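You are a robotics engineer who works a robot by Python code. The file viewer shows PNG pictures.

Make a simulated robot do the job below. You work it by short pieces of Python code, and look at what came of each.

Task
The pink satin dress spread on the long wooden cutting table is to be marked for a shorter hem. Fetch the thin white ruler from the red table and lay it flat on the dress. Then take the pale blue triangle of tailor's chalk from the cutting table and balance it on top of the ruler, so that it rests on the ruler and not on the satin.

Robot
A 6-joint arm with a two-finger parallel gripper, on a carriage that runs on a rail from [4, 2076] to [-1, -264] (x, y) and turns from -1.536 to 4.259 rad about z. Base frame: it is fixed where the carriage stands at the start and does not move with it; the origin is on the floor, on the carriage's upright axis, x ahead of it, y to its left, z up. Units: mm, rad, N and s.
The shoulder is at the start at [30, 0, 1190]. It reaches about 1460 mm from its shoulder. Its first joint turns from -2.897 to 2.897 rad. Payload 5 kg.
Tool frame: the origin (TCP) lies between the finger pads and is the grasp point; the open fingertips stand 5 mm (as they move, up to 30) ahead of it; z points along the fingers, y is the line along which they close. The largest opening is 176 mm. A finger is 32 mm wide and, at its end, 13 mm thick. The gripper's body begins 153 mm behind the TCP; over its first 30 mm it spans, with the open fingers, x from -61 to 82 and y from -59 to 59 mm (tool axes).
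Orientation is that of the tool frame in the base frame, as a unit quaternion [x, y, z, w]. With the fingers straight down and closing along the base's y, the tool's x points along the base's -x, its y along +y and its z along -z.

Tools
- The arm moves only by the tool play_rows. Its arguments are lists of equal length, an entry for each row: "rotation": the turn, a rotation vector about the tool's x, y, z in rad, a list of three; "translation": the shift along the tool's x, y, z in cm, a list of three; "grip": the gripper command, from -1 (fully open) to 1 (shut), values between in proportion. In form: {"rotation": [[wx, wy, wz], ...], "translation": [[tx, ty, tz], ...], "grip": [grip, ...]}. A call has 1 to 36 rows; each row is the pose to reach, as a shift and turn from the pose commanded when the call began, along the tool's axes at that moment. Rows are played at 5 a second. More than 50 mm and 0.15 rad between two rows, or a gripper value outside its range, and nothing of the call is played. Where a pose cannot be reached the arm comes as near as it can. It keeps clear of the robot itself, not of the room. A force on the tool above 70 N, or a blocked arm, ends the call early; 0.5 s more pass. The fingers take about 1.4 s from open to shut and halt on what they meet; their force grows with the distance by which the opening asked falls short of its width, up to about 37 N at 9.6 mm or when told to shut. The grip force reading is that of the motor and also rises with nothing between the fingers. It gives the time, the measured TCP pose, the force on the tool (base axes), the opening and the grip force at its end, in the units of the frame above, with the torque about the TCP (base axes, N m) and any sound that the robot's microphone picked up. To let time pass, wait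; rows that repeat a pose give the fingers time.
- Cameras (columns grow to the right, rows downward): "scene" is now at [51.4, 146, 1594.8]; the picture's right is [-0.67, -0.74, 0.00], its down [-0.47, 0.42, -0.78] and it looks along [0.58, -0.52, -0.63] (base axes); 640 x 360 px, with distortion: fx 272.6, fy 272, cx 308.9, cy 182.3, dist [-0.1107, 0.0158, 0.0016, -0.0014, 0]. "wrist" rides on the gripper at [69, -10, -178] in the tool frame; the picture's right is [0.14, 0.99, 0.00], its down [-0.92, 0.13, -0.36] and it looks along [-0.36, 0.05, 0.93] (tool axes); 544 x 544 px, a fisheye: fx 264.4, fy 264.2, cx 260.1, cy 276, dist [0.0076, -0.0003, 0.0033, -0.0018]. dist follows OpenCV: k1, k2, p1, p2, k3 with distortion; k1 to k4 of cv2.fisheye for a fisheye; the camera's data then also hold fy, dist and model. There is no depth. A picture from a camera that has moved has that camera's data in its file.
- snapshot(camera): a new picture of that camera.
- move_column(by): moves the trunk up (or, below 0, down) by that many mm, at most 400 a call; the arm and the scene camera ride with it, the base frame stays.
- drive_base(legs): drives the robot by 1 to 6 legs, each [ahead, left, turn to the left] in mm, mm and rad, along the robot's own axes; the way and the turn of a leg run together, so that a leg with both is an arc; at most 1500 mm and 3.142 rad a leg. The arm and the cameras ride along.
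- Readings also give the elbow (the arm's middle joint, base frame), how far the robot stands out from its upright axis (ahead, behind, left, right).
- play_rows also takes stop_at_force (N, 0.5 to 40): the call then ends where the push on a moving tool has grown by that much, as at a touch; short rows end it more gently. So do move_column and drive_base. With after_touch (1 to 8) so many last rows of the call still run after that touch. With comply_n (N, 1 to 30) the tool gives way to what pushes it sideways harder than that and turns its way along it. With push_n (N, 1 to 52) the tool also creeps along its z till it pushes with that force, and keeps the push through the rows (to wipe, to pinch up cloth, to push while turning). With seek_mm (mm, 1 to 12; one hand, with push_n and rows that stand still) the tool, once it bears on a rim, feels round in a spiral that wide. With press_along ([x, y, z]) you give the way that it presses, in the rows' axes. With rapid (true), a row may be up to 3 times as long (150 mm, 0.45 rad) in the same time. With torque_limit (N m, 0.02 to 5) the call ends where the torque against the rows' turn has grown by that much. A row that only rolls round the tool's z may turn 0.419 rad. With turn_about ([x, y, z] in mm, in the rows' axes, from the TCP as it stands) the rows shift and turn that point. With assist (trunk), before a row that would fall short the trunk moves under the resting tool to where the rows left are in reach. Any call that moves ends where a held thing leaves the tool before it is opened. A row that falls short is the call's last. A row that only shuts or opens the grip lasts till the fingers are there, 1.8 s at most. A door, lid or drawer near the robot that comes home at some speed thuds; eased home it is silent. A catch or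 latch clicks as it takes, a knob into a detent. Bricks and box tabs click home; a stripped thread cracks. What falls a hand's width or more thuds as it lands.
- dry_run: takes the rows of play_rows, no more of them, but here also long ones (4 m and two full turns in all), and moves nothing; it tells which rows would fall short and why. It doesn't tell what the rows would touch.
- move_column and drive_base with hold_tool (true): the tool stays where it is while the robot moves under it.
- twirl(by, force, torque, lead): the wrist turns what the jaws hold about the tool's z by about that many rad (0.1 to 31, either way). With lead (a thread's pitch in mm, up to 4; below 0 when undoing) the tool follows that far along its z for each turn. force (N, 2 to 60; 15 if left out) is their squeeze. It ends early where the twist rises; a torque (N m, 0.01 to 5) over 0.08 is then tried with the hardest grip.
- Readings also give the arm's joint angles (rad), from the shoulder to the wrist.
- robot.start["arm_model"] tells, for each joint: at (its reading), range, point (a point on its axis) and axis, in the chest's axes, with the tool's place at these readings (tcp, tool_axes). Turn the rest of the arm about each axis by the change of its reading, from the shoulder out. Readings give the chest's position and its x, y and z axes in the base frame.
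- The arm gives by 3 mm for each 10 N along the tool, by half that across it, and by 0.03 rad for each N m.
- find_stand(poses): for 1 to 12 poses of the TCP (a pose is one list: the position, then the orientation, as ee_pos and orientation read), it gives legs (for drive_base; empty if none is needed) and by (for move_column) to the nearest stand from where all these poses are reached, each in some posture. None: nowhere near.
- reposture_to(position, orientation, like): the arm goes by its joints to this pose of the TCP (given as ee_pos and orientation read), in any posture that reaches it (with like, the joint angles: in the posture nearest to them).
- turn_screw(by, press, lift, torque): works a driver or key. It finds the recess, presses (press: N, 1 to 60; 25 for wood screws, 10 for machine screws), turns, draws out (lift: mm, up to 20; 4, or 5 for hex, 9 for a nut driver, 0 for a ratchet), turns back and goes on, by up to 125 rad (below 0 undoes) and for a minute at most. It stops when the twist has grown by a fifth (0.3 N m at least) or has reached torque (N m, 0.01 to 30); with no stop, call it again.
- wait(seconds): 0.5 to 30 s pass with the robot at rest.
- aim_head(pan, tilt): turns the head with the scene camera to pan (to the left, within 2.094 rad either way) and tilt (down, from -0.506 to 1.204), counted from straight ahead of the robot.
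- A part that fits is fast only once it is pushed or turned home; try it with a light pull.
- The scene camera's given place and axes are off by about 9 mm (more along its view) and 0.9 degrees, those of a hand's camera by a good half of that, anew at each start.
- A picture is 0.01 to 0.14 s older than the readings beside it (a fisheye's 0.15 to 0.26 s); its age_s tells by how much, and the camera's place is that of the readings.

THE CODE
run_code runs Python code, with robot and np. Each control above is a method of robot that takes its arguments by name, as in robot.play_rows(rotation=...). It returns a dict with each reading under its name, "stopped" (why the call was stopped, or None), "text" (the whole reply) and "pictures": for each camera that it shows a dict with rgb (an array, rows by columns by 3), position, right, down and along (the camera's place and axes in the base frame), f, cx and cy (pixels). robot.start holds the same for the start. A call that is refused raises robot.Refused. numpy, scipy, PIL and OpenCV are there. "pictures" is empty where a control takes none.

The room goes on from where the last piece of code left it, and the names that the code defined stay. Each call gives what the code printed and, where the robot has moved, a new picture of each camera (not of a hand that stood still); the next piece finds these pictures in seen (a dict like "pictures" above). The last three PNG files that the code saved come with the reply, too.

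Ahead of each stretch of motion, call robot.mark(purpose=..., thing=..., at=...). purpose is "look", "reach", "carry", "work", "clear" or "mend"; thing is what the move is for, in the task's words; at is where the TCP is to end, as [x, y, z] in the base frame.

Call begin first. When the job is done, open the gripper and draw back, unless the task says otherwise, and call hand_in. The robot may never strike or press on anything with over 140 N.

Request:
begin()

```text
The code runs in /workdir/runs/start0.
clock: 0.0
ee_pos: [385.6, -766.1, 987.1]
orientation: [0.0, 1.0, 0.0, 0.0]
contact_force: [0.2, 0.1, -0.1]
wrist_torque: [0.0, 0.01, -0.01]
finger_gap: 176.1
grasp_force: 0.1
joint angles: [1.136, 0.77, 0.0, 1.599, 0.0, 0.773, -1.136]
elbow: [234.9, -439.5, 1623.0]
trunk travel left (down, up): [-157.0, 193.0]
robot x, y, heading: [1.4, 0.6, 0.001]
stands out: [451.0, 247.0, 2306.0, 886.0]
chest position: [-0.7, -0.7, 1188.6]
chest axes: [[1.0, 0.0, 0.0], [0.0, 1.0, 0.0], [0.0, 0.0, 1.0]]
head pan, tilt: [-0.731, 0.675]
at 0 s; pictures: scene, wrist
```

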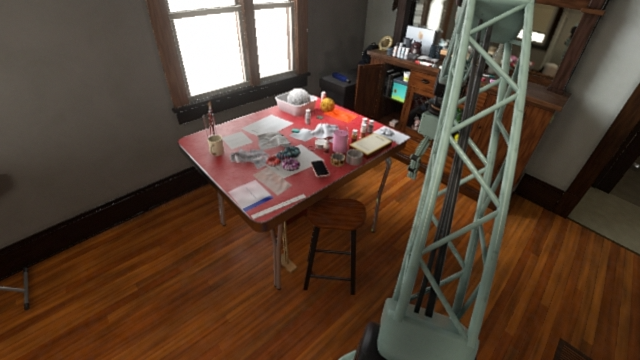

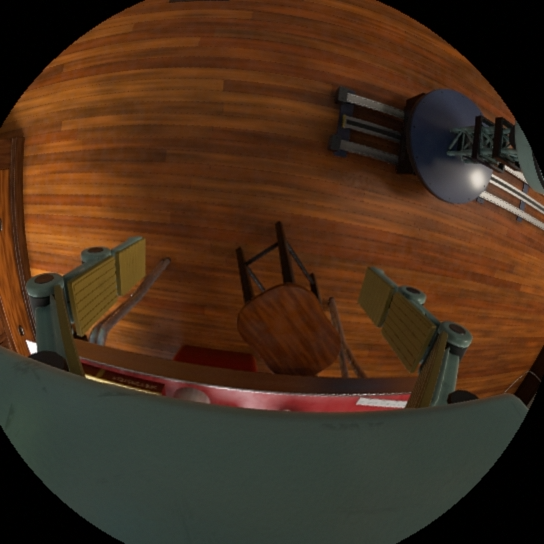

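```python
import cv2, json
from PIL import Image
s=robot.start
for k,v in s.items():
    if k=='pictures':
        for c,p in v.items():
            print(c,{a:(b if a!='rgb' else b.shape) for a,b in p.items()})
    else: print(k,v)
im=s['pictures']['scene']['rgb']
Image.fromarray(im[70:260,160:430]).resize((1350,950),Image.LANCZOS).save('a.png')
print([m for m in dir(robot) if not m.startswith('_')])
```

```text
stopped None
text clock: 0.0
ee_pos: [385.6, -766.1, 987.1]
orientation: [0.0, 1.0, 0.0, 0.0]
contact_force: [0.2, 0.1, -0.1]
wrist_torque: [0.0, 0.01, -0.01]
finger_gap: 176.1
grasp_force: 0.1
joint angles: [1.136, 0.77, 0.0, 1.599, 0.0, 0.773, -1.136]
elbow: [234.9, -439.5, 1623.0]
trunk travel left (down, up): [-157.0, 193.0]
robot x, y, heading: [1.4, 0.6, 0.001]
stands out: [451.0, 247.0, 2306.0, 886.0]
chest position: [-0.7, -0.7, 1188.6]
chest axes: [[1.0, 0.0, 0.0], [0.0, 1.0, 0.0], [0.0, 0.0, 1.0]]
head pan, tilt: [-0.731, 0.675]
clock 0.0
ee_pos [385.6, -766.1, 987.1]
orientation [0.0, 1.0, 0.0, 0.0]
contact_force [0.2, 0.1, -0.1]
wrist_torque [0.0, 0.01, -0.01]
finger_gap 176.1
grasp_force 0.1
joint angles [1.136, 0.77, 0.0, 1.599, 0.0, 0.773, -1.136]
elbow [234.9, -439.5, 1623.0]
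trunk travel left (down, up) [-157.0, 193.0]
robot x, y, heading [1.4, 0.6, 0.001]
stands out [451.0, 247.0, 2306.0, 886.0]
chest position [-0.7, -0.7, 1188.6]
chest axes [[1.0, 0.0, 0.0], [0.0, 1.0, 0.0], [0.0, 0.0, 1.0]]
head pan, tilt [-0.731, 0.675]
scene {'position': array([  51.4,  146. , 1594.8]), 'right': array([-0.6675, -0.7446,  0.    ]), 'down': array([-0.4658,  0.4176, -0.7801]), 'along': array([ 0.5809, -0.5207, -0.6256]), 'f': 272.6, 'cx': 308.9, 'cy': 182.3, 'fy': 272.0, 'dist': array([-0.1107,  0.0158,  0.0016, -0.0014,  0.    ]), 'model': 'radial', 'age_s': 0.046, 'rgb': (360, 640, 3)}
wrist {'position': array([ 316.2, -776.1, 1165.9]), 'right': array([-1.377e-01,  9.905e-01,  8.000e-04]), 'down': array([0.9228, 0.128 , 0.3635]), 'along': array([ 0.3599,  0.0508, -0.9316]), 'f': 264.4, 'cx': 260.1, 'cy': 276.0, 'fy': 264.2, 'dist': array([ 0.0076, -0.0003,  0.0033, -0.0018]), 'model': 'fisheye', 'age_s': 0.195, 'rgb': (544, 544, 3)}
arm_model {'at': [1.13603, 0.76934, 0.0, 1.59907, -0.00017, 0.77318, -1.13603], 'range': [[-2.86234, 2.86234], [-1.46608, 2.05949], [0.0, 0.0], [0.03491, 2.56563], [-2.86234, 2.86234], [-2.00713, 2.00713], [-3.00197, 3.00197]], 'point': [[30.0, 0.0, -178.0], [30.0, 0.0, 0.0], [87.1, -123.0, 140.0], [233.9, -439.2, 435.4], [291.8, -563.7, 359.1], [385.9, -766.4, 130.2], [385.9, -766.4, 60.2]], 'axis': [[0.0, 0.0, -1.0], [0.907, 0.4212, 0.0], [0.0, 0.0, 0.0], [0.907, 0.4212, 0.0], [0.2942, -0.6335, -0.7156], [0.9069, 0.4212, -0.0001], [0.0, -0.0001, -1.0]], 'slides': [False, False, False, False, False, False, False], 'tcp': [385.9, -766.4, -202.8], 'tool_axes': [[-1.0, 0.0, 0.0], [0.0, 1.0, -0.0001], [0.0, -0.0001, -1.0]]}
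['Refused', 'start']
at 0 s; pictures: a.png
```

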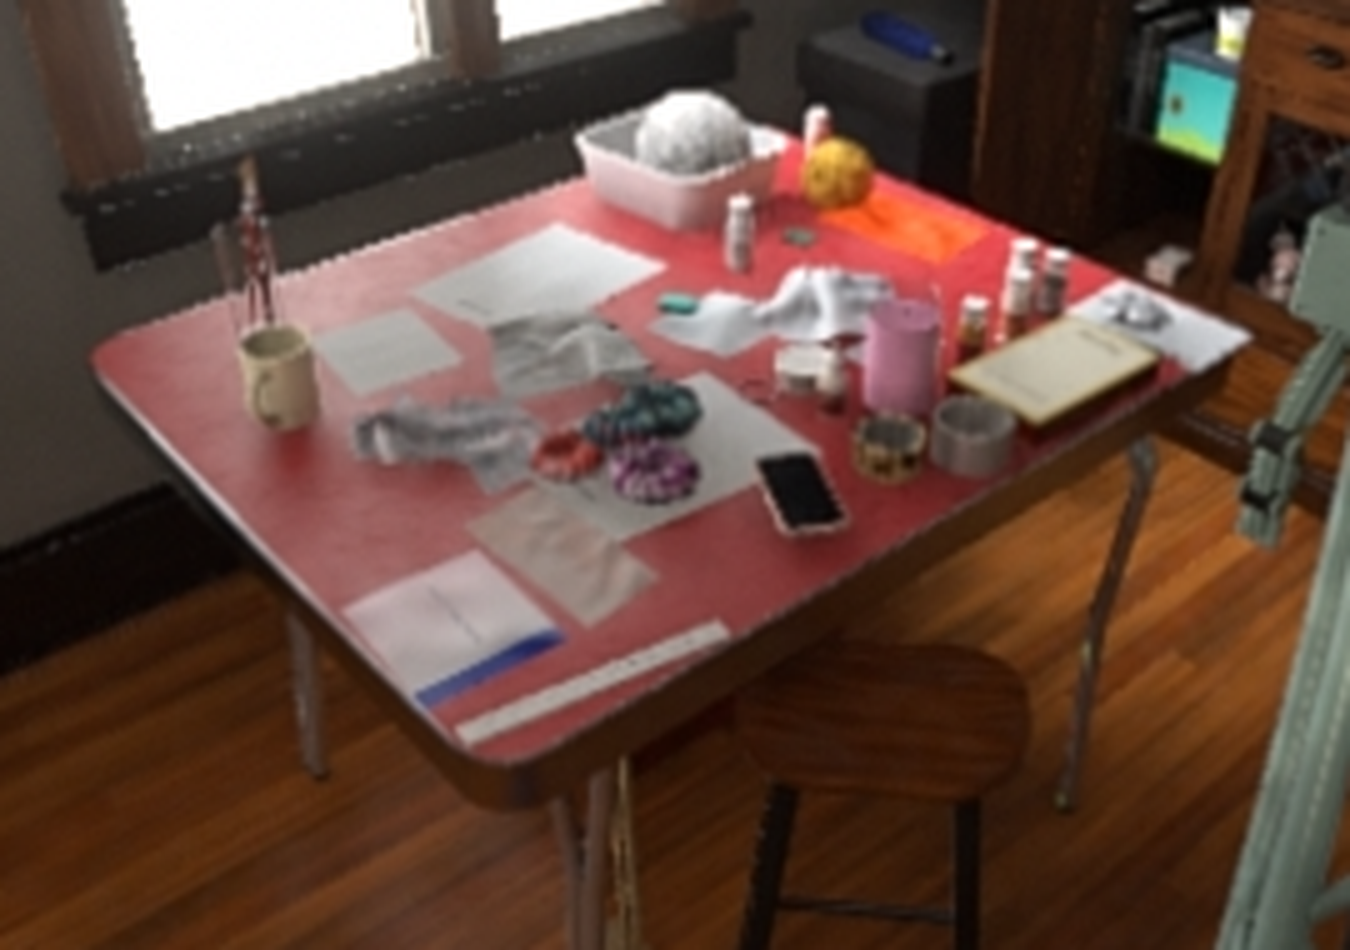

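```python
from scipy.spatial.transform import Rotation as R, Slerp
def K(p): return np.array([[p['f'],0,p['cx']],[0,p.get('fy',p['f']),p['cy']],[0,0,1.]])
def Rc(p): return np.stack([p['right'],p['down'],p['along']],1).astype(float)
def ray(p,uv):
    uv=np.array(uv,float).reshape(-1,1,2)
    if p['model']=='fisheye': n=cv2.fisheye.undistortPoints(uv,K(p),np.array(p['dist'],float))
    else: n=cv2.undistortPointsIter(uv,K(p),np.array(p['dist'],float),None,None,(3,100,1e-9))
    n=n.reshape(-1,2); d=np.c_[n,np.ones(len(n))]@Rc(p).T
    return d/np.linalg.norm(d,axis=1,keepdims=True)
def onz(p,uv,z):
    d=ray(p,uv); o=np.array(p['position'])
    return o+d*((z-o[2])/d[:,2:3])
def proj(p,X):
    X=(np.array(X,float).reshape(-1,3)-p['position'])@Rc(p)
    if p['model']=='fisheye':
        r=np.hypot(X[:,0],X[:,1]); th=np.arctan2(r,X[:,2]); k=p['dist']
        td=th*(1+k[0]*th**2+k[1]*th**4+k[2]*th**6+k[3]*th**8)
        sc=td/np.maximum(r,1e-9)
        return np.c_[p['f']*X[:,0]*sc+p['cx'],p['fy']*X[:,1]*sc+p['cy']]
    x=X[:,0]/X[:,2]; y=X[:,1]/X[:,2]; k=p['dist']; r2=x*x+y*y
    a=1+k[0]*r2+k[1]*r2**2+k[4]*r2**3
    xd=x*a+2*k[2]*x*y+k[3]*(r2+2*x*x); yd=y*a+k[2]*(r2+2*y*y)+2*k[3]*x*y
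    o=np.c_[p['f']*xd+p['cx'],p['fy']*yd+p['cy']]
    o[X[:,2]<=0]=-1000
    return o
def tri(obs):
    A=np.zeros((3,3));b=np.zeros(3)
    for p,uv in obs:
        d=ray(p,uv)[0];M=np.eye(3)-np.outer(d,d);A+=M;b+=M@p['position']
    X=np.linalg.solve(A,b)
    return X,[np.round(proj(p,X)[0]-uv,1) for p,uv in obs]
def crop(p,x0,y0,x1,y1,sc,name):
    im=Image.fromarray(p['rgb'][y0:y1,x0:x1]).resize(((x1-x0)*sc,(y1-y0)*sc),Image.BICUBIC)
    a=np.array(im)
    st=10 if (x1-x0)<=160 else 20 if (x1-x0)<=330 else 50
    for x in range((x0//st+1)*st,x1,st):
        X=int((x-x0+.5)*sc); cv2.line(a,(X,0),(X,8),(255,255,0),1); cv2.putText(a,str(x),(X-12,20),0,.4,(255,255,0),1)
    for y in range((y0//st+1)*st,y1,st):
        Y=int((y-y0+.5)*sc); cv2.line(a,(0,Y),(8,Y),(255,255,0),1); cv2.putText(a,str(y),(10,Y+4),0,.4,(255,255,0),1)
    Image.fromarray(a).save(name)
def ortho(p,x0,x1,y0,y1,z,res,name=None,grid=50):
    # picture: right = +x, up = +y
    xs=np.arange(x0,x1,res); ys=np.arange(y1,y0,-res)
    X,Y=np.meshgrid(xs,ys); uv=proj(p,np.c_[X.ravel(),Y.ravel(),np.full(X.size,z)]).astype(np.float32)
    a=cv2.remap(p['rgb'],uv[:,0].reshape(X.shape),uv[:,1].reshape(X.shape),cv2.INTER_CUBIC)
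    raw=a.copy()
    if grid:
        b=a.copy()
        for x in range(int(np.ceil(x0/grid)*grid),int(x1),grid):
            c=int(round((x-x0)/res)); cv2.line(b,(c,0),(c,a.shape[0]),(0,255,255),1)
        for y in range(int(np.ceil(y0/grid)*grid),int(y1),grid):
            r=int(round((y1-y)/res)); cv2.line(b,(0,r),(a.shape[1],r),(0,255,255),1)
        a=cv2.addWeighted(a,.75,b,.25,0)
        for x in range(int(np.ceil(x0/grid)*grid),int(x1),grid):
            cv2.putText(a,str(x),(int((x-x0)/res)+2,12),0,.4,(255,255,0),1)
        for y in range(int(np.ceil(y0/grid)*grid),int(y1),grid):
            cv2.putText(a,str(y),(2,int((y1-y)/res)-2),0,.4,(255,255,0),1)
    if name: Image.fromarray(a).save(name)
    return raw
np.set_printoptions(precision=3,suppress=True)
S0=s['pictures']['scene'];W0=s['pictures']['wrist']
crop(W0,320,360,440,440,8,'w.png')
crop(S0,220,170,330,240,10,'s.png')
robot.mark(purpose='look',thing='cutting table',at=s['ee_pos'])
r=robot.aim_head(pan=1.4,tilt=0.6)
print(r['text'])
```

```text
clock: 2.4
ee_pos: [385.6, -766.1, 987.1]
orientation: [0.0, 1.0, 0.0, 0.0]
contact_force: [0.8, 0.3, 0.1]
wrist_torque: [-0.03, 0.0, 0.01]
finger_gap: 176.1
grasp_force: 0.0
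joint angles: [1.136, 0.77, 0.0, 1.599, 0.0, 0.773, -1.136]
elbow: [234.9, -439.5, 1623.0]
trunk travel left (down, up): [-157.0, 193.0]
robot x, y, heading: [1.4, 0.6, 0.001]
stands out: [451.0, 247.0, 2306.0, 886.0]
chest position: [-0.7, -0.7, 1188.6]
chest axes: [[1.0, 0.0, 0.0], [0.0, 1.0, 0.0], [0.0, 0.0, 1.0]]
head pan, tilt: [1.4, 0.6]
at 2 s; pictures: scene, wrist, w.png, s.png
```

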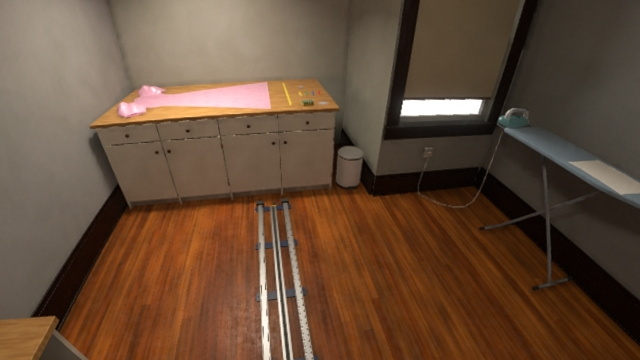

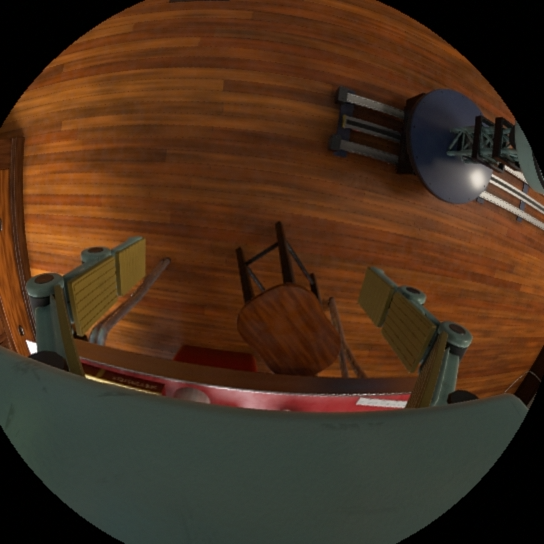

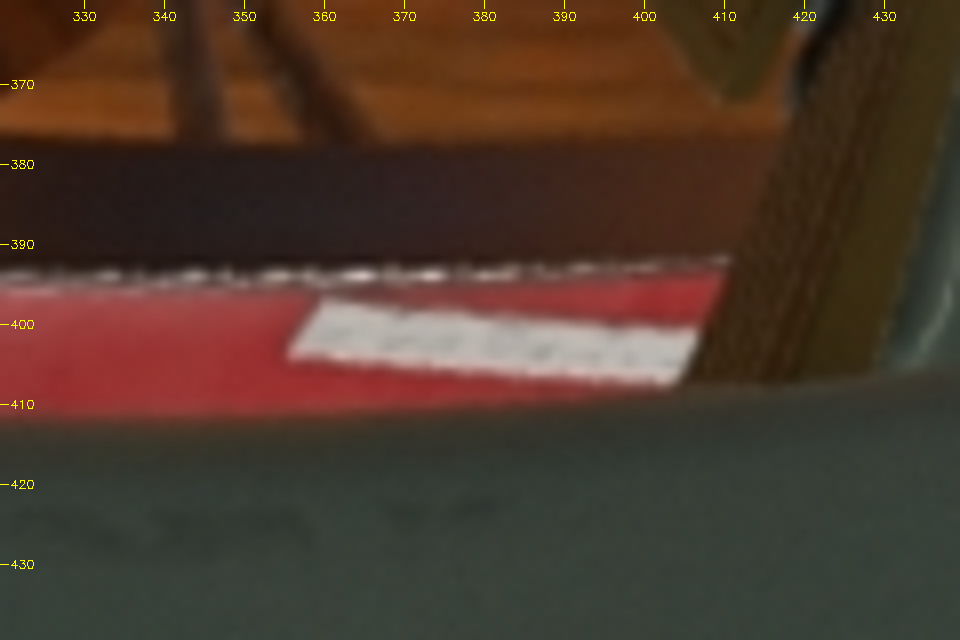

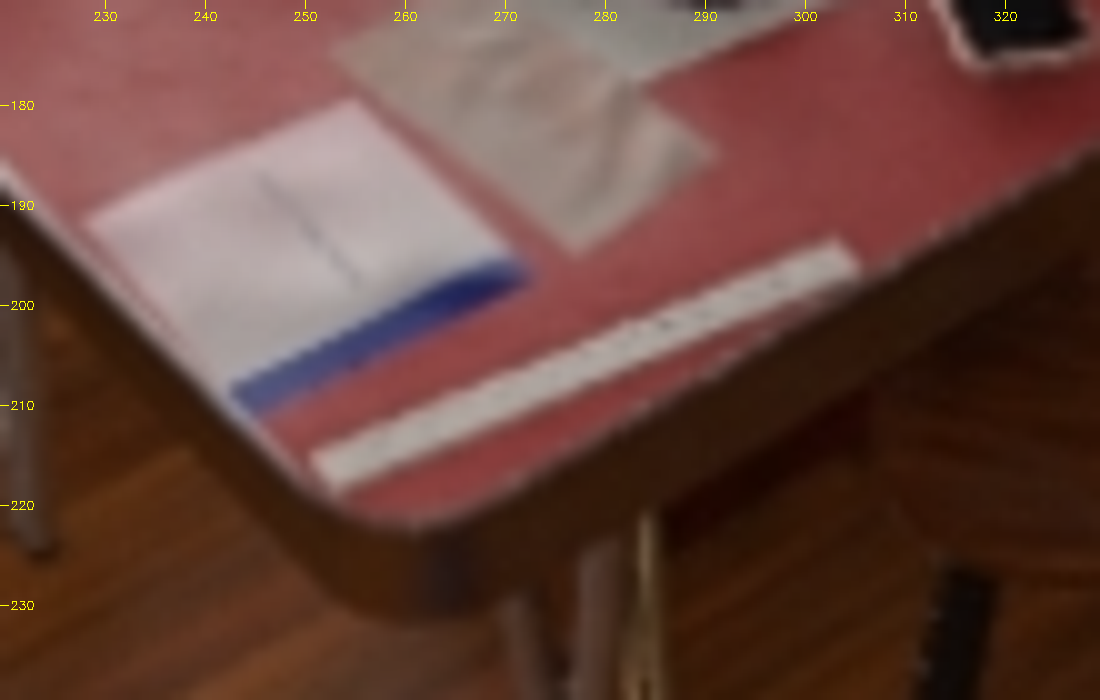

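```python
S1=seen['scene']
print({a:b for a,b in S1.items() if a!='rgb'})
print(tri([(S0,(305.8,196.3)),(W0,(360,396.5))]))
print(tri([(S0,(303,193.3)),(W0,(355.3,404.2))]))
for z in (740,760,780):
    P=onz(S0,[(305.8,196.3),(303,193.3),(250.3,215.3),(253.3,219.2)],z); print(P, np.linalg.norm(P[0]-P[3]),np.linalg.norm(P[0]-P[1]),np.linalg.norm(P[2]-P[3]))
crop(S1,80,60,360,220,5,'a.png')
crop(S1,250,70,350,120,12,'b.png')
print(onz(S1,[(130,209),(331,188),(273,207)],0))
print(onz(S1,[(91,126),(339,108),(317,80),(283,82),(290,105),(270,108),(267,83)],900))
```

```text
{'position': array([  -3.2,  307.5, 1602.2]), 'right': array([ 0.986, -0.169,  0.   ]), 'down': array([-0.096, -0.556, -0.825]), 'along': array([ 0.14 ,  0.814, -0.565]), 'f': 272.6, 'cx': 308.9, 'cy': 182.3, 'fy': 272.0, 'dist': array([-0.111,  0.016,  0.002, -0.001,  0.   ]), 'model': 'radial', 'age_s': 0.04}
(array([ 758.696, -472.133,  751.185]), [array([0.5, 1.2]), array([-0.4,  2.5])])
(array([ 783.564, -475.779,  752.726]), [array([0.4, 1. ]), array([-0.3,  2. ])])
[[ 776.212 -484.09   740.   ]
 [ 801.308 -488.386  740.   ]
 [ 844.116 -220.316  740.   ]
 [ 815.461 -217.311  740.   ]] 269.6504720128312 25.46085936577846 28.812079083492936
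[[ 759.254 -469.347  760.   ]
 [ 783.762 -473.543  760.   ]
 [ 825.569 -211.745  760.   ]
 [ 797.584 -208.811  760.   ]] 263.341382822077 24.865144359560023 28.137954631375525
[[ 742.295 -454.605  780.   ]
 [ 766.217 -458.7    780.   ]
 [ 807.021 -203.175  780.   ]
 [ 779.707 -200.31   780.   ]] 257.03229363132294 24.269429353341323 27.46383017925847
[[-1357.195  2463.213     0.   ]
 [  596.442  2477.401     0.   ]
 [   -0.549  2274.27      0.   ]]
[[-1284.638  2321.496   900.   ]
 [  573.472  2286.251   900.   ]
 [  580.094  3193.799   900.   ]
 [  219.069  3171.254   900.   ]
 [  207.674  2420.028   900.   ]
 [   47.169  2377.113   900.   ]
 [   54.855  3163.837   900.   ]]
at 2 s; pictures: a.png, b.png
```

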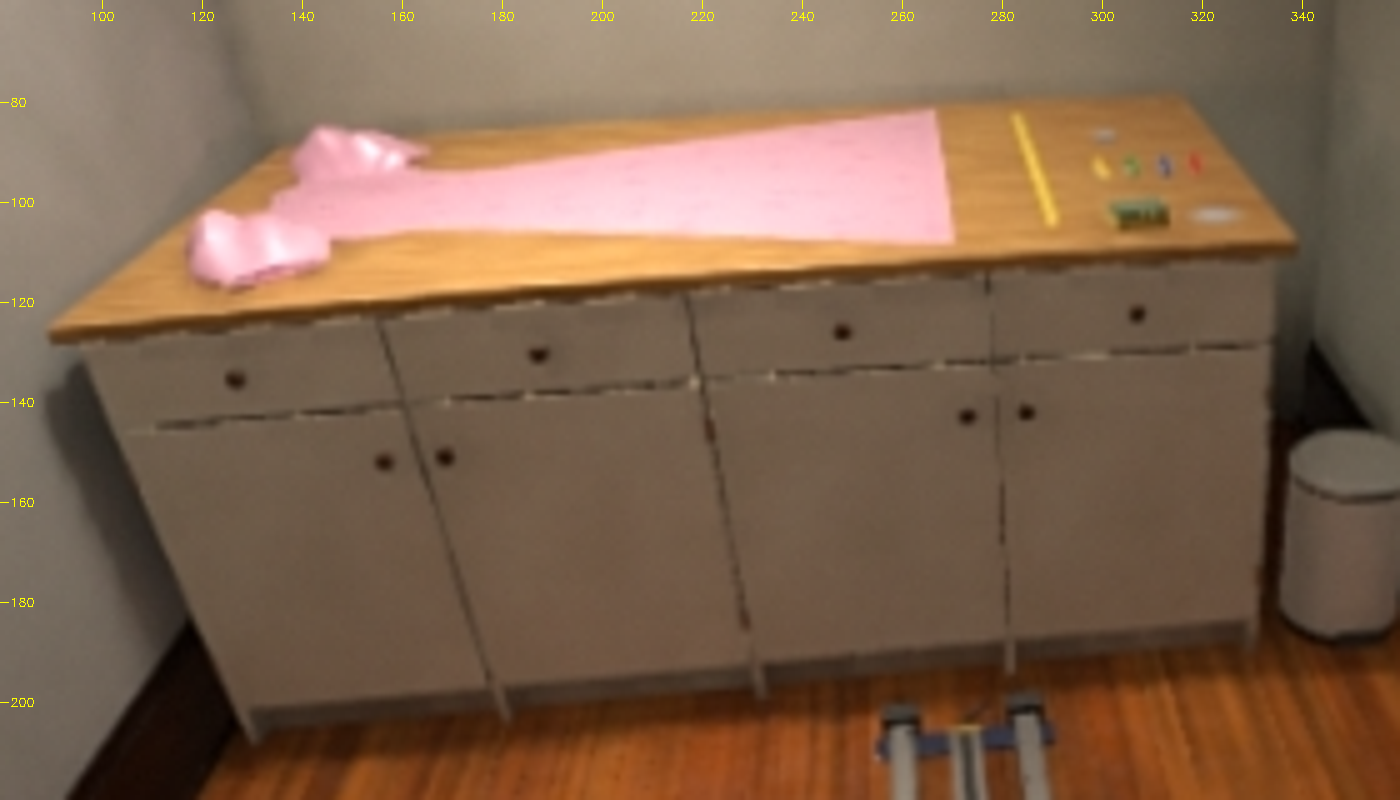

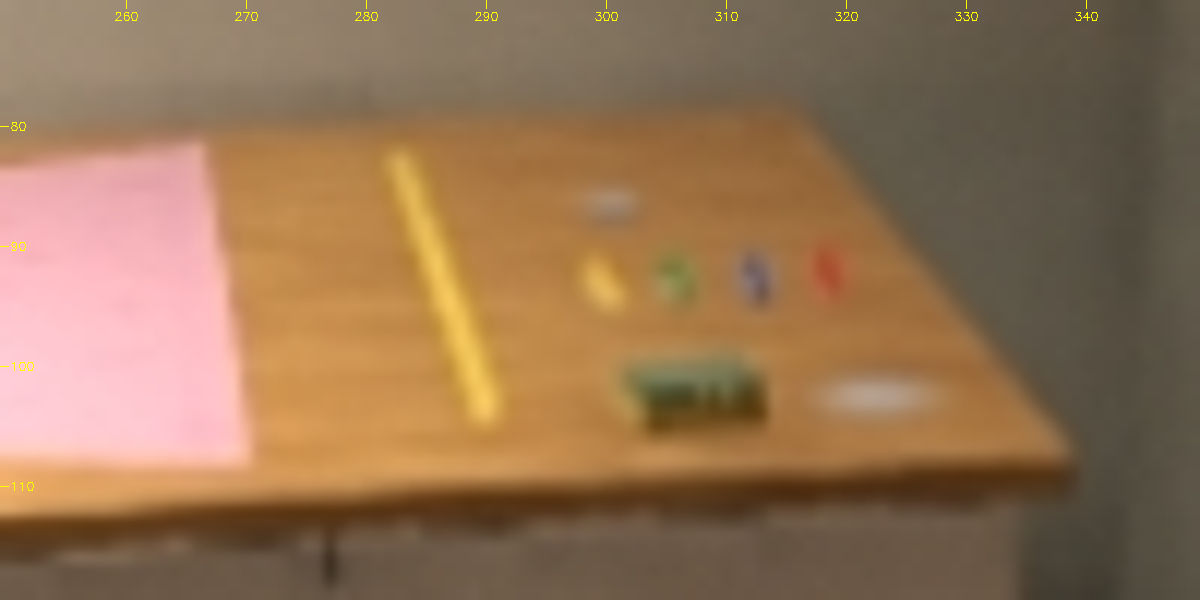

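```python
def Rdown(yaw):
    # tool x points along base direction yaw (rad), z down
    x=np.array([np.cos(yaw),np.sin(yaw),0]); z=np.array([0,0,-1.]); y=np.cross(z,x)
    return R.from_matrix(np.stack([x,y,z],1))
def g_of(w): return float(np.clip(1-w/88.,-1,1))
cmd={'p':np.array(s['ee_pos']),'R':R.from_quat(s['orientation']),'g':-1.}
def rows_from(Ps,Rs,Gs):
    Ri=cmd['R'].inv()
    return dict(rotation=[(Ri*q).as_rotvec().tolist() for q in Rs],translation=[(Ri.apply(p-cmd['p'])/10).tolist() for p in Ps],grip=[float(g) for g in Gs])
def plan(ctrl,R1=None,g1=None,n=None,v=32,w=0.1,rot_end=1.0,g_end=0.8):
    # Bezier through control points, smooth timing
    from math import comb
    C=np.array([cmd['p']]+[np.array(c,float) for c in ctrl]); m=len(C)-1
    u=np.linspace(0,1,400); B=sum(comb(m,i)*(u**i*(1-u)**(m-i))[:,None]*C[i] for i in range(m+1))
    L=np.r_[0,np.cumsum(np.linalg.norm(np.diff(B,axis=0),axis=1))]+u*1e-9
    R1=cmd['R'] if R1 is None else R1; g1=cmd['g'] if g1 is None else g1
    rv=(cmd['R'].inv()*R1).as_rotvec()
    if n is None: n=int(max(2,np.ceil(L[-1]/v),np.ceil(np.linalg.norm(rv)/w/rot_end)))
    sm=lambda t:(lambda t:3*t*t-2*t**3)(np.clip(t,0,1))
    t=np.arange(1,n+1)/n
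    Ps=[np.array([np.interp(a*L[-1],L,B[:,k]) for k in range(3)]) for a in sm(t)]
    Rs=[cmd['R']*R.from_rotvec(rv*a) for a in sm(t/rot_end)]
    Gs=[cmd['g']+(g1-cmd['g'])*a for a in np.clip(t/g_end,0,1)]
    return Ps,Rs,Gs
def play(pl,**kw):
    global last
    Ps,Rs,Gs=pl
    last=robot.play_rows(**rows_from(Ps,Rs,Gs),**kw)
    cmd.update(p=Ps[-1].copy(),R=Rs[-1],g=Gs[-1])
    if last['stopped']:
        cmd['p']=np.array(last['ee_pos'])
    print(last['text']); print('STOPPED:',last['stopped'])
    return last
yawA=np.radians(259.8)
tgt=np.array([793,-346,880.])
pl=plan([[700,-440,985],tgt],Rdown(yawA),g_of(52),n=21)
print(robot.dry_run(**rows_from(*pl))['text'])
robot.mark(purpose='look',thing='thin white ruler',at=s['ee_pos'])
robot.aim_head(pan=-0.6,tilt=0.72)
robot.mark(purpose='reach',thing='thin white ruler',at=[795,-344,782])
r1=play(pl)
```

```text
every row is in reach
clock: 9.3
ee_pos: [793.2, -346.9, 878.9]
orientation: [-0.641, 0.767, -0.001, 0.0]
contact_force: [0.6, 0.9, 0.0]
wrist_torque: [0.0, 0.02, -0.03]
finger_gap: 51.5
grasp_force: 0.1
joint angles: [0.426, 0.878, 0.0, 1.648, -0.002, 0.613, -1.815]
elbow: [509.5, -218.5, 1567.5]
joints allow a turn about the tool's z of: [4.712, -1.047]
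trunk travel left (down, up): [-157.0, 193.0]
robot x, y, heading: [1.4, 0.6, 0.001]
stands out: [863.0, 247.0, 2306.0, 494.0]
chest position: [-0.7, -0.7, 1188.7]
chest axes: [[1.0, 0.0, 0.0], [0.0, 1.0, 0.0], [0.0, 0.0, 1.0]]
head pan, tilt: [-0.6, 0.719]
STOPPED: None
at 9 s; pictures: scene, wrist
```

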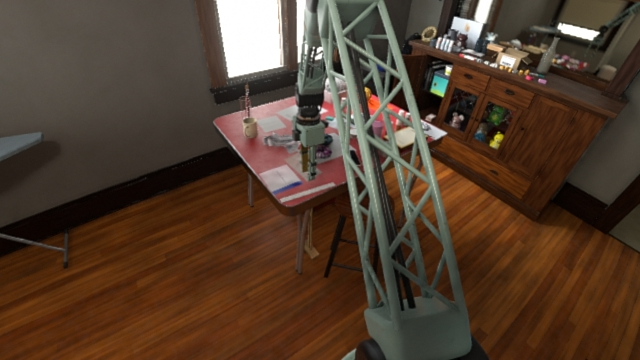

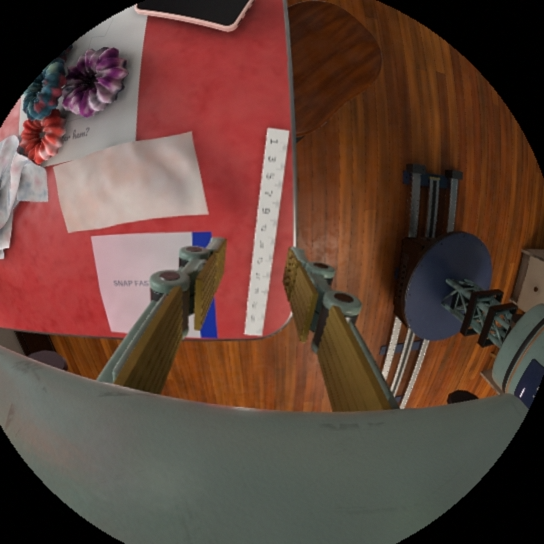

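```python
W1=seen['wrist'];S2=seen['scene']
print({a:b for a,b in W1.items() if a!='rgb'})
crop(W1,240,110,320,170,12,'a.png')
crop(W1,180,220,340,350,8,'b.png')
_=ortho(W1,700,900,-500,-180,752,0.3,'c.png',grid=20)
```

```text
{'position': array([ 788.9, -414.4, 1056.9]), 'right': array([-0.999,  0.041, -0.002]), 'down': array([0.037, 0.932, 0.36 ]), 'along': array([ 0.017,  0.36 , -0.933]), 'f': 264.4, 'cx': 260.1, 'cy': 276.0, 'fy': 264.2, 'dist': array([ 0.008, -0.   ,  0.003, -0.002]), 'model': 'fisheye', 'age_s': 0.196}
at 9 s; pictures: a.png, b.png, c.png
```

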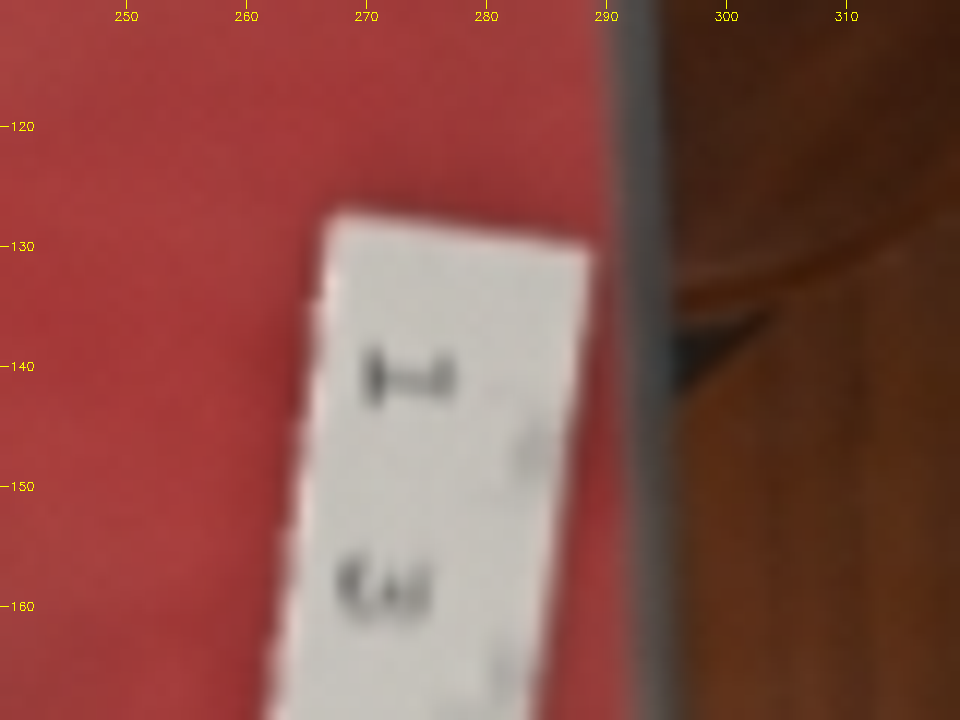

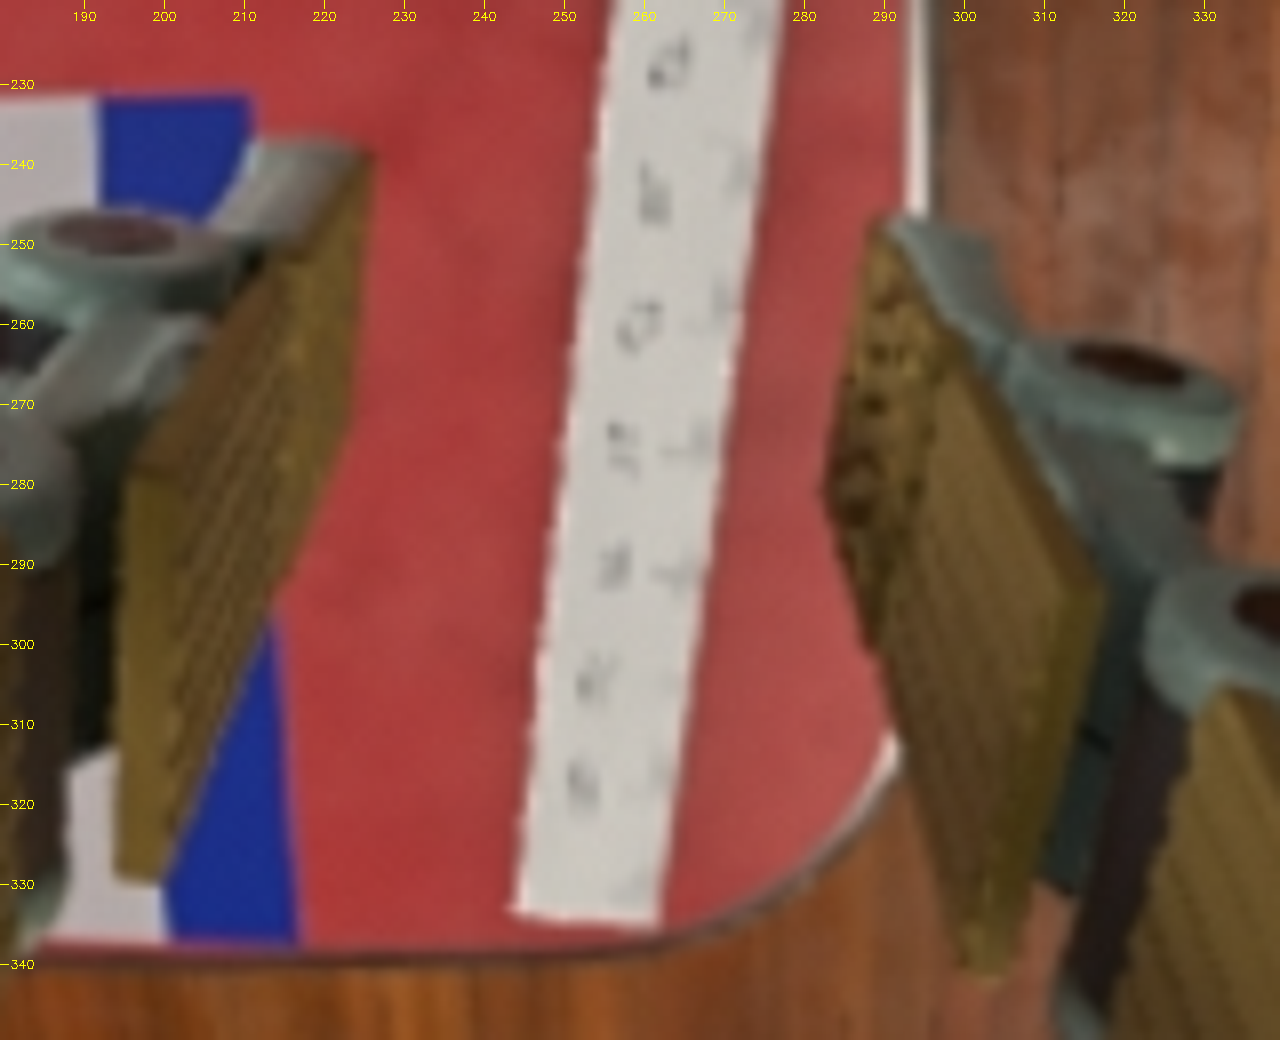

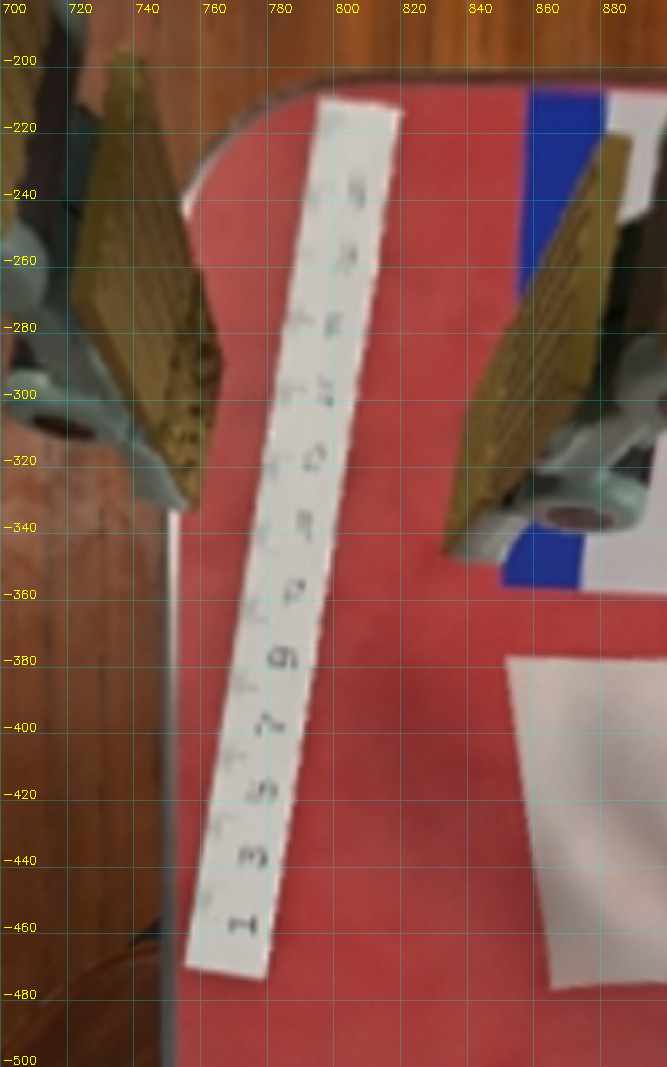

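```python
cs=[(289,129.8),(266.8,126.8),(243.4,333.8),(261.8,335.6)]
print(tri([(W1,cs[0]),(W0,(360,396.5))]),tri([(W1,cs[1]),(W0,(355.3,404.2))]))
for a,b in zip(cs,[(305.8,196.3),(303,193.3),(250.3,215.3),(253.3,219.2)]): print(tri([(W1,a),(S0,b)]))
P=onz(W1,cs,752);print(P,P.mean(0)); d=(P[2]+P[3]-P[0]-P[1])/2;print(np.degrees(np.arctan2(d[1],d[0])),np.linalg.norm(d),np.linalg.norm(P[0]-P[1]))
def totool(r,X): return R.from_quat(r['orientation']).inv().apply(np.array(X)-r['ee_pos'])
def tobase(r,X): return R.from_quat(r['orientation']).apply(np.array(X,float))+r['ee_pos']
o=totool(r1,W1['position']);print(o)
for uv,sy in [((226.2,238.3),-1),((223.2,273),-1),((288.2,247),1),((282,281),1)]:
    d=R.from_quat(r1['orientation']).inv().apply(ray(W1,uv)[0])
    print(o+d*(30-o[2])/d[2], o+d*(25-o[2])/d[2])
o=totool(s,W0['position'])
for uv in [(146,237),(146,275),(368,266),(358,303)]:
    d=R.from_quat(s['orientation']).inv().apply(ray(W0,uv)[0])
    print(o+d*(5-o[2])/d[2])
```

```text
(array([ 754.424, -471.365,  746.77 ]), [array([-0., -0.]), array([ 0., -0.])]) (array([ 779.725, -475.101,  749.331]), [array([-0.2, -0.2]), array([ 0.1, -0.1])])
(array([ 756.534, -467.797,  762.973]), [array([-0.3,  0.5]), array([ 0.1, -0. ])])
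(array([ 780.328, -471.48 ,  763.652]), [array([-0.3,  0.5]), array([ 0.1, -0. ])])
(array([ 822.871, -213.74 ,  758.428]), [array([-1.9,  1.9]), array([0.8, 0.4])])
(array([ 797.073, -210.665,  757.801]), [array([-1.2,  1.2]), array([0.5, 0.2])])
[[ 754.985 -470.378  752.   ]
 [ 779.634 -474.354  752.   ]
 [ 820.709 -212.56   752.   ]
 [ 795.525 -208.684  752.   ]] [ 787.714 -341.494  752.   ]
81.1385457660594 264.90603280345874 24.96724109002406
[  67.419   -8.027 -177.902]
[ 16.215 -28.734  30.   ] [ 17.446 -28.236  25.   ]
[-14.01  -28.354  30.   ] [-12.052 -27.865  25.   ]
[15.863 22.101 30.   ] [17.102 21.377 25.   ]
[-14.369  22.009  30.   ] [-12.402  21.287  25.   ]
[ 17.869 -89.573   5.   ]
[-13.2   -89.767   5.   ]
[18.205 82.022  5.   ]
[-14.117  82.697   5.   ]
at 9 s; pictures: none, as the robot has not moved
```

```python
yawA=np.radians(261.1)
robot.mark(purpose='reach',thing='thin white ruler',at=[784,-340,779])
r2=play(plan([[784,-340,830],[784,-340,795]],Rdown(yawA),g_of(42),n=6))
```

```text
clock: 10.8
ee_pos: [785.4, -341.3, 794.3]
orientation: [-0.648, 0.761, 0.002, -0.001]
contact_force: [1.0, 0.5, -0.4]
wrist_torque: [-0.02, 0.01, 0.0]
finger_gap: 42.6
grasp_force: 0.1
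joint angles: [0.424, 0.974, 0.0, 1.663, 0.0, 0.506, -1.833]
elbow: [543.2, -230.4, 1518.8]
joints allow a turn about the tool's z of: [4.712, -1.047]
trunk travel left (down, up): [-157.0, 193.0]
robot x, y, heading: [1.4, 0.6, 0.001]
stands out: [856.0, 247.0, 2306.0, 494.0]
chest position: [-0.7, -0.7, 1188.6]
chest axes: [[1.0, 0.0, 0.0], [0.0, 1.0, 0.0], [0.0, 0.0, 1.0]]
head pan, tilt: [-0.6, 0.719]
STOPPED: None
at 11 s; pictures: scene, wrist
```

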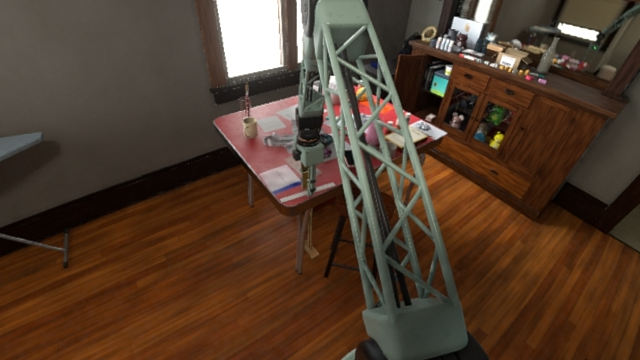

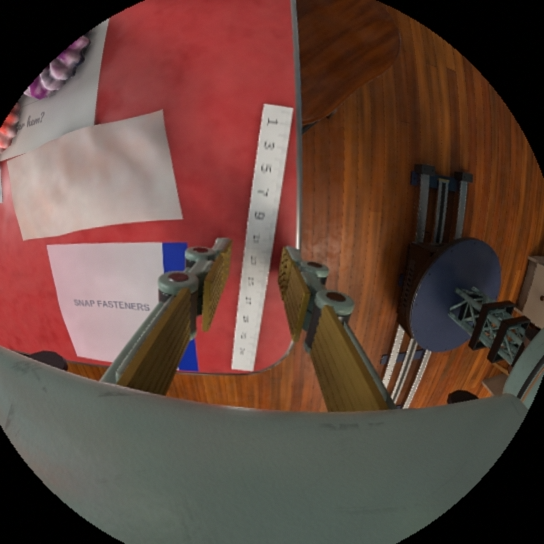

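```python
W2=seen['wrist']
def lin(p1,n,g=None):
    g=cmd['g'] if g is None else g
    return [cmd['p']+(np.array(p1,float)-cmd['p'])*(i+1)/n for i in range(n)],[cmd['R']]*n,[g]*n
zs=[791,787,784,782]+list(np.arange(780.5,764,-1.5))
r3=play(([np.array([784,-340,z]) for z in zs],[cmd['R']]*len(zs),[cmd['g']]*len(zs)),stop_at_force=3)
```

```text
clock: 12.0
ee_pos: [783.7, -340.8, 790.1]
orientation: [-0.652, 0.759, 0.0, 0.0]
contact_force: [-0.2, 0.5, 0.7]
wrist_torque: [0.02, 0.01, -0.02]
finger_gap: 42.6
grasp_force: 0.0
joint angles: [0.424, 0.979, 0.0, 1.667, 0.0, 0.497, -1.843]
elbow: [544.6, -233.4, 1512.1]
joints allow a turn about the tool's z of: [4.712, -1.047]
trunk travel left (down, up): [-157.0, 193.0]
robot x, y, heading: [1.4, 0.6, 0.001]
stands out: [854.0, 247.0, 2306.0, 494.0]
chest position: [-0.7, -0.7, 1188.6]
chest axes: [[1.0, 0.0, 0.0], [0.0, 1.0, 0.0], [0.0, 0.0, 1.0]]
head pan, tilt: [-0.6, 0.719]
stopped in row 3: the force on the tool changed by as much as was asked; the commanded pose now lies on the row's line, as far along as the tool got
STOPPED: stopped in row 3: the force on the tool changed by as much as was asked; the commanded pose now lies on the row's line, as far along as the tool got
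at 12 s; pictures: scene, wrist
```

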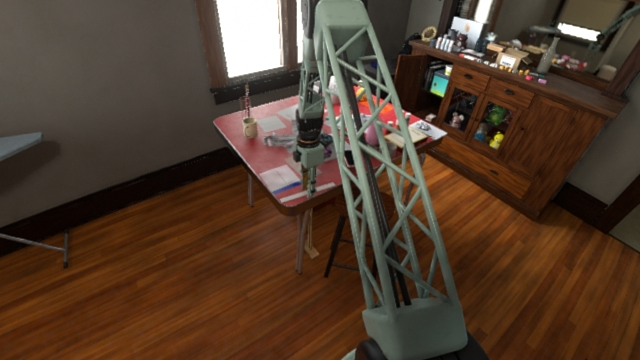

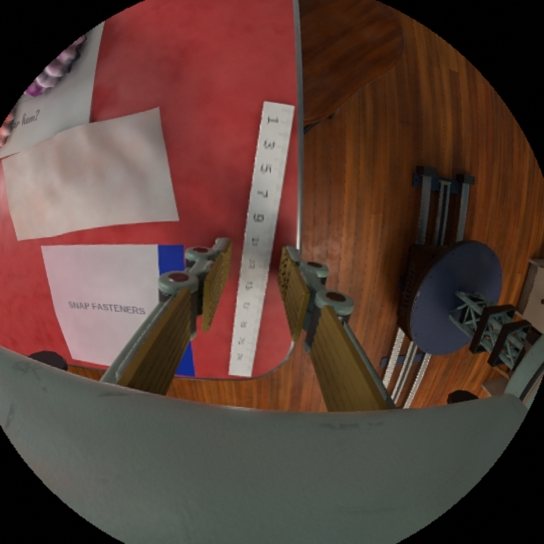

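```python
W3=seen['wrist']
def quad(p,z,box,thr=None):
    x0,x1,y0,y1=box;res=0.25
    a=ortho(p,x0,x1,y0,y1,z,res,grid=0).astype(int)
    m=((a[...,1]>135)&(a[...,2]>130)&(a[...,0]>165)).astype(np.uint8)
    m=cv2.morphologyEx(m,cv2.MORPH_CLOSE,np.ones((5,5)));m=cv2.morphologyEx(m,cv2.MORPH_OPEN,np.ones((15,15)))
    c=max(cv2.findContours(m,0,1)[0],key=cv2.contourArea)
    (cx,cy),(w,h),an=cv2.minAreaRect(c)
    return np.round([x0+cx*res,y1-cy*res,w*res,h*res,an],1)
for z in (745,750,755,760,765):
    print(z,quad(W1,z,(745,830,-490,-195)),quad(W3,z,(745,830,-490,-195)))
crop(W3,200,210,330,310,9,'a.png')
print(W3['position'],W3['along'],W3['age_s'])
```

```text
745 [ 787.7 -339.2   26.   271.1    9. ] [ 799.7 -257.7   25.2  110.6    9. ]
750 [ 787.7 -340.4   25.5  266.7    9. ] [ 799.3 -261.1   24.7  108.2    9.1]
755 [ 787.7 -341.6   25.2  262.4    9. ] [ 799.  -264.5   24.1  105.6    9. ]
760 [ 787.8 -342.8   24.7  258.     9. ] [ 798.6 -267.9   23.6  103.1    9. ]
765 [ 787.8 -344.    24.3  253.7    9. ] [ 798.2 -271.3   23.   100.7    9. ]
[ 782.  -408.9  968.2] [ 0.005  0.361 -0.933] 0.183
at 12 s; pictures: a.png
```

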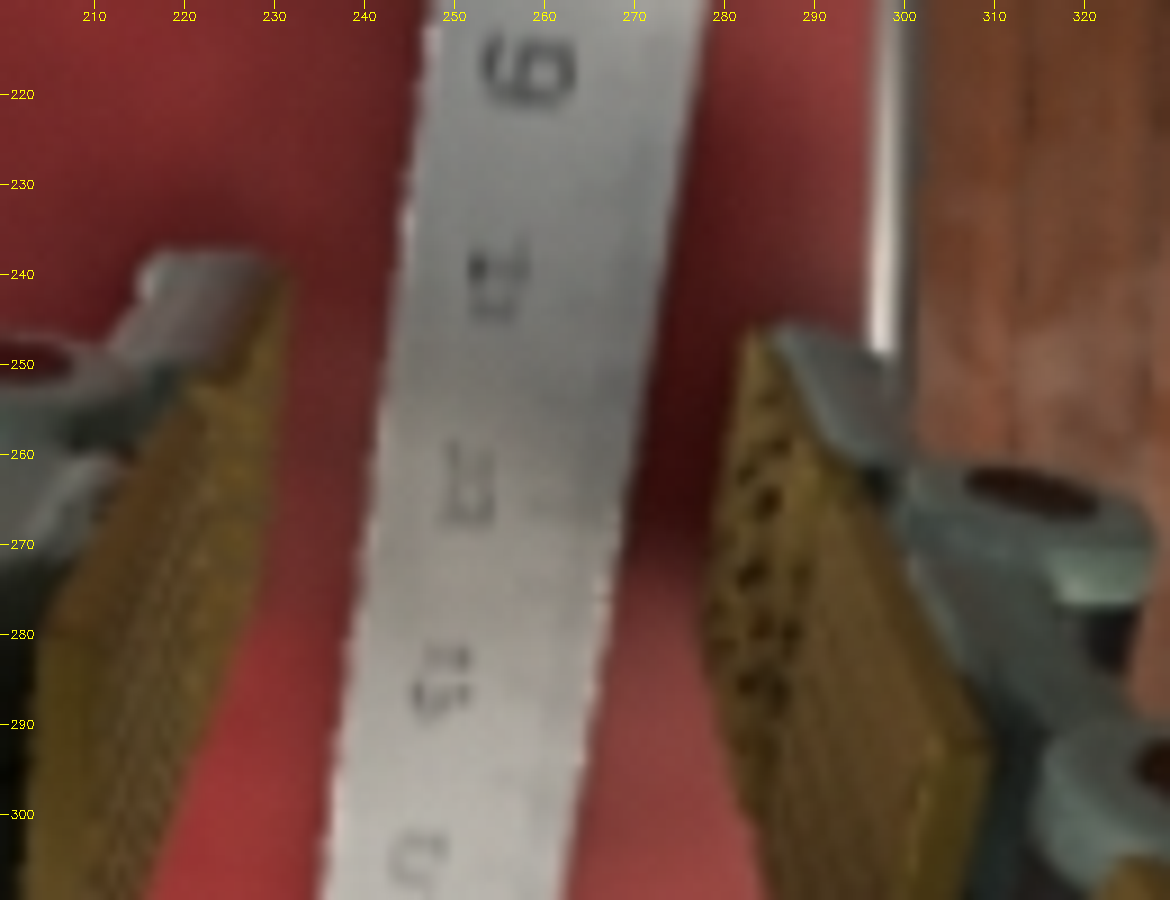

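```python
def subpix(p,pts,ch=1,w=3):
    c=np.array(pts,np.float32).reshape(-1,1,2)
    cv2.cornerSubPix(np.ascontiguousarray(p['rgb'][...,ch]),c,(w,w),(-1,-1),(3,50,1e-3));return c.reshape(-1,2)
c1=subpix(W1,cs);c3=subpix(W3,[(294,105),(263.5,101),(229,375),(251,377)]);c2=subpix(W2,[(293,108),(263,104),(232,369),(253.5,371)])
print(c1,c2,c3)
for z in (745,750,755,760,765):
    o=[]
    for p,c in((W1,c1),(W2,c2),(W3,c3)):
        P=onz(p,c,z);o.append(np.r_[P.mean(0)[:2],np.linalg.norm((P[2]+P[3]-P[0]-P[1])/2)])
    print(z,*o)
```

```text
[[288.598 130.355]
 [267.287 127.466]
 [243.568 333.506]
 [261.621 335.492]] [[292.646 107.664]
 [263.694 103.275]
 [231.063 368.551]
 [252.552 370.663]] [[294.029 105.714]
 [263.837 100.733]
 [227.984 373.974]
 [250.501 376.46 ]]
745 [ 787.672 -339.617  269.907] [ 787.501 -340.989  269.392] [ 786.885 -338.526  273.961]
750 [ 787.691 -340.816  265.58 ] [ 787.417 -342.508  263.497] [ 786.776 -340.103  267.824]
755 [ 787.711 -342.015  261.254] [ 787.334 -344.027  257.602] [ 786.667 -341.679  261.686]
760 [ 787.731 -343.214  256.927] [ 787.251 -345.546  251.707] [ 786.557 -343.256  255.549]
765 [ 787.75  -344.412  252.6  ] [ 787.168 -347.065  245.813] [ 786.448 -344.832  249.412]
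at 12 s; pictures: none, as the robot has not moved
```

```python
cmd['p']=np.array([784,-340,790.1])
ws=[37,32,28,25,22,19,18,18,18]
r4=play(([np.array([784,-340,789.7])]*len(ws),[cmd['R']]*len(ws),[g_of(w) for w in ws]))
```

```text
clock: 14.1
ee_pos: [783.8, -340.8, 789.6]
orientation: [-0.652, 0.759, 0.0, 0.0]
contact_force: [1.0, 0.4, 0.1]
mean force: [-0.14, -0.11, 0.45]
wrist_torque: [0.0, 0.0, 0.01]
finger_gap: 24.4
grasp_force: 20.8
joint angles: [0.424, 0.979, 0.0, 1.667, 0.0, 0.496, -1.843]
elbow: [544.6, -233.4, 1512.1]
joints allow a turn about the tool's z of: [4.712, -1.047]
trunk travel left (down, up): [-157.0, 193.0]
robot x, y, heading: [1.4, 0.6, 0.001]
stands out: [854.0, 247.0, 2306.0, 494.0]
chest position: [-0.7, -0.7, 1188.6]
chest axes: [[1.0, 0.0, 0.0], [0.0, 1.0, 0.0], [0.0, 0.0, 1.0]]
head pan, tilt: [-0.6, 0.719]
STOPPED: None
at 14 s; pictures: scene, wrist
```

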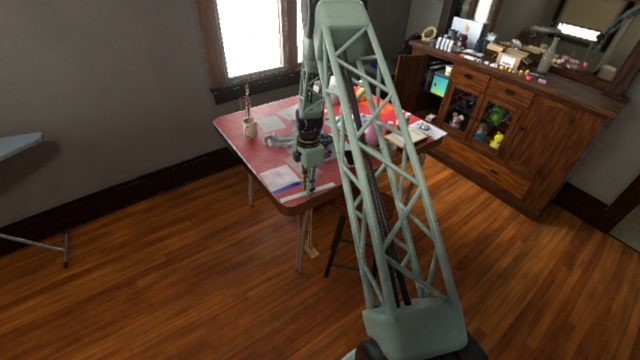

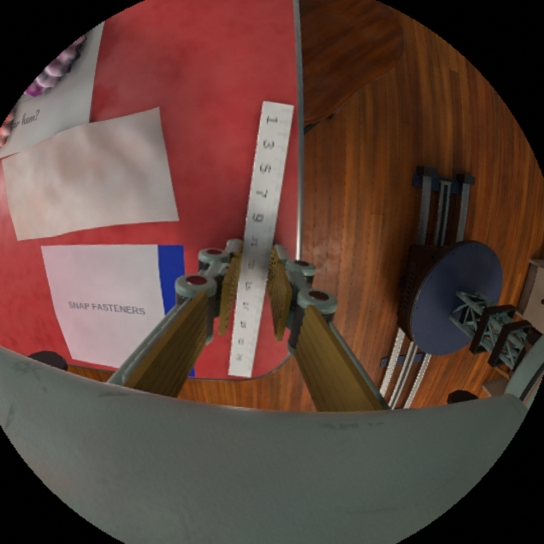

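```python
W4=seen['wrist']
robot.mark(purpose='carry',thing='thin white ruler',at=[784,-340,1030])
n=16;t=np.arange(1,n+1)/n; a=10*t**3-15*t**4+6*t**5
r5=play(([np.array([784,-340,789.7+(1030-789.7)*k]) for k in a],[cmd['R']]*n,[cmd['g']]*n))
```

```text
clock: 17.4
ee_pos: [783.8, -339.7, 1028.3]
orientation: [-0.652, 0.759, 0.0, 0.0]
contact_force: [-0.1, -0.4, -0.2]
wrist_torque: [0.0, -0.01, -0.01]
finger_gap: 24.4
grasp_force: 20.0
joint angles: [0.424, 0.707, 0.0, 1.628, 0.0, 0.806, -1.841]
elbow: [446.7, -187.9, 1655.9]
joints allow a turn about the tool's z of: [4.712, -1.047]
trunk travel left (down, up): [-157.0, 193.0]
robot x, y, heading: [1.4, 0.6, 0.001]
stands out: [854.0, 247.0, 2306.0, 494.0]
chest position: [-0.8, -0.7, 1188.6]
chest axes: [[1.0, 0.0, 0.0001], [0.0, 1.0, 0.0], [-0.0001, 0.0, 1.0]]
head pan, tilt: [-0.6, 0.719]
STOPPED: None
at 17 s; pictures: scene, wrist
```

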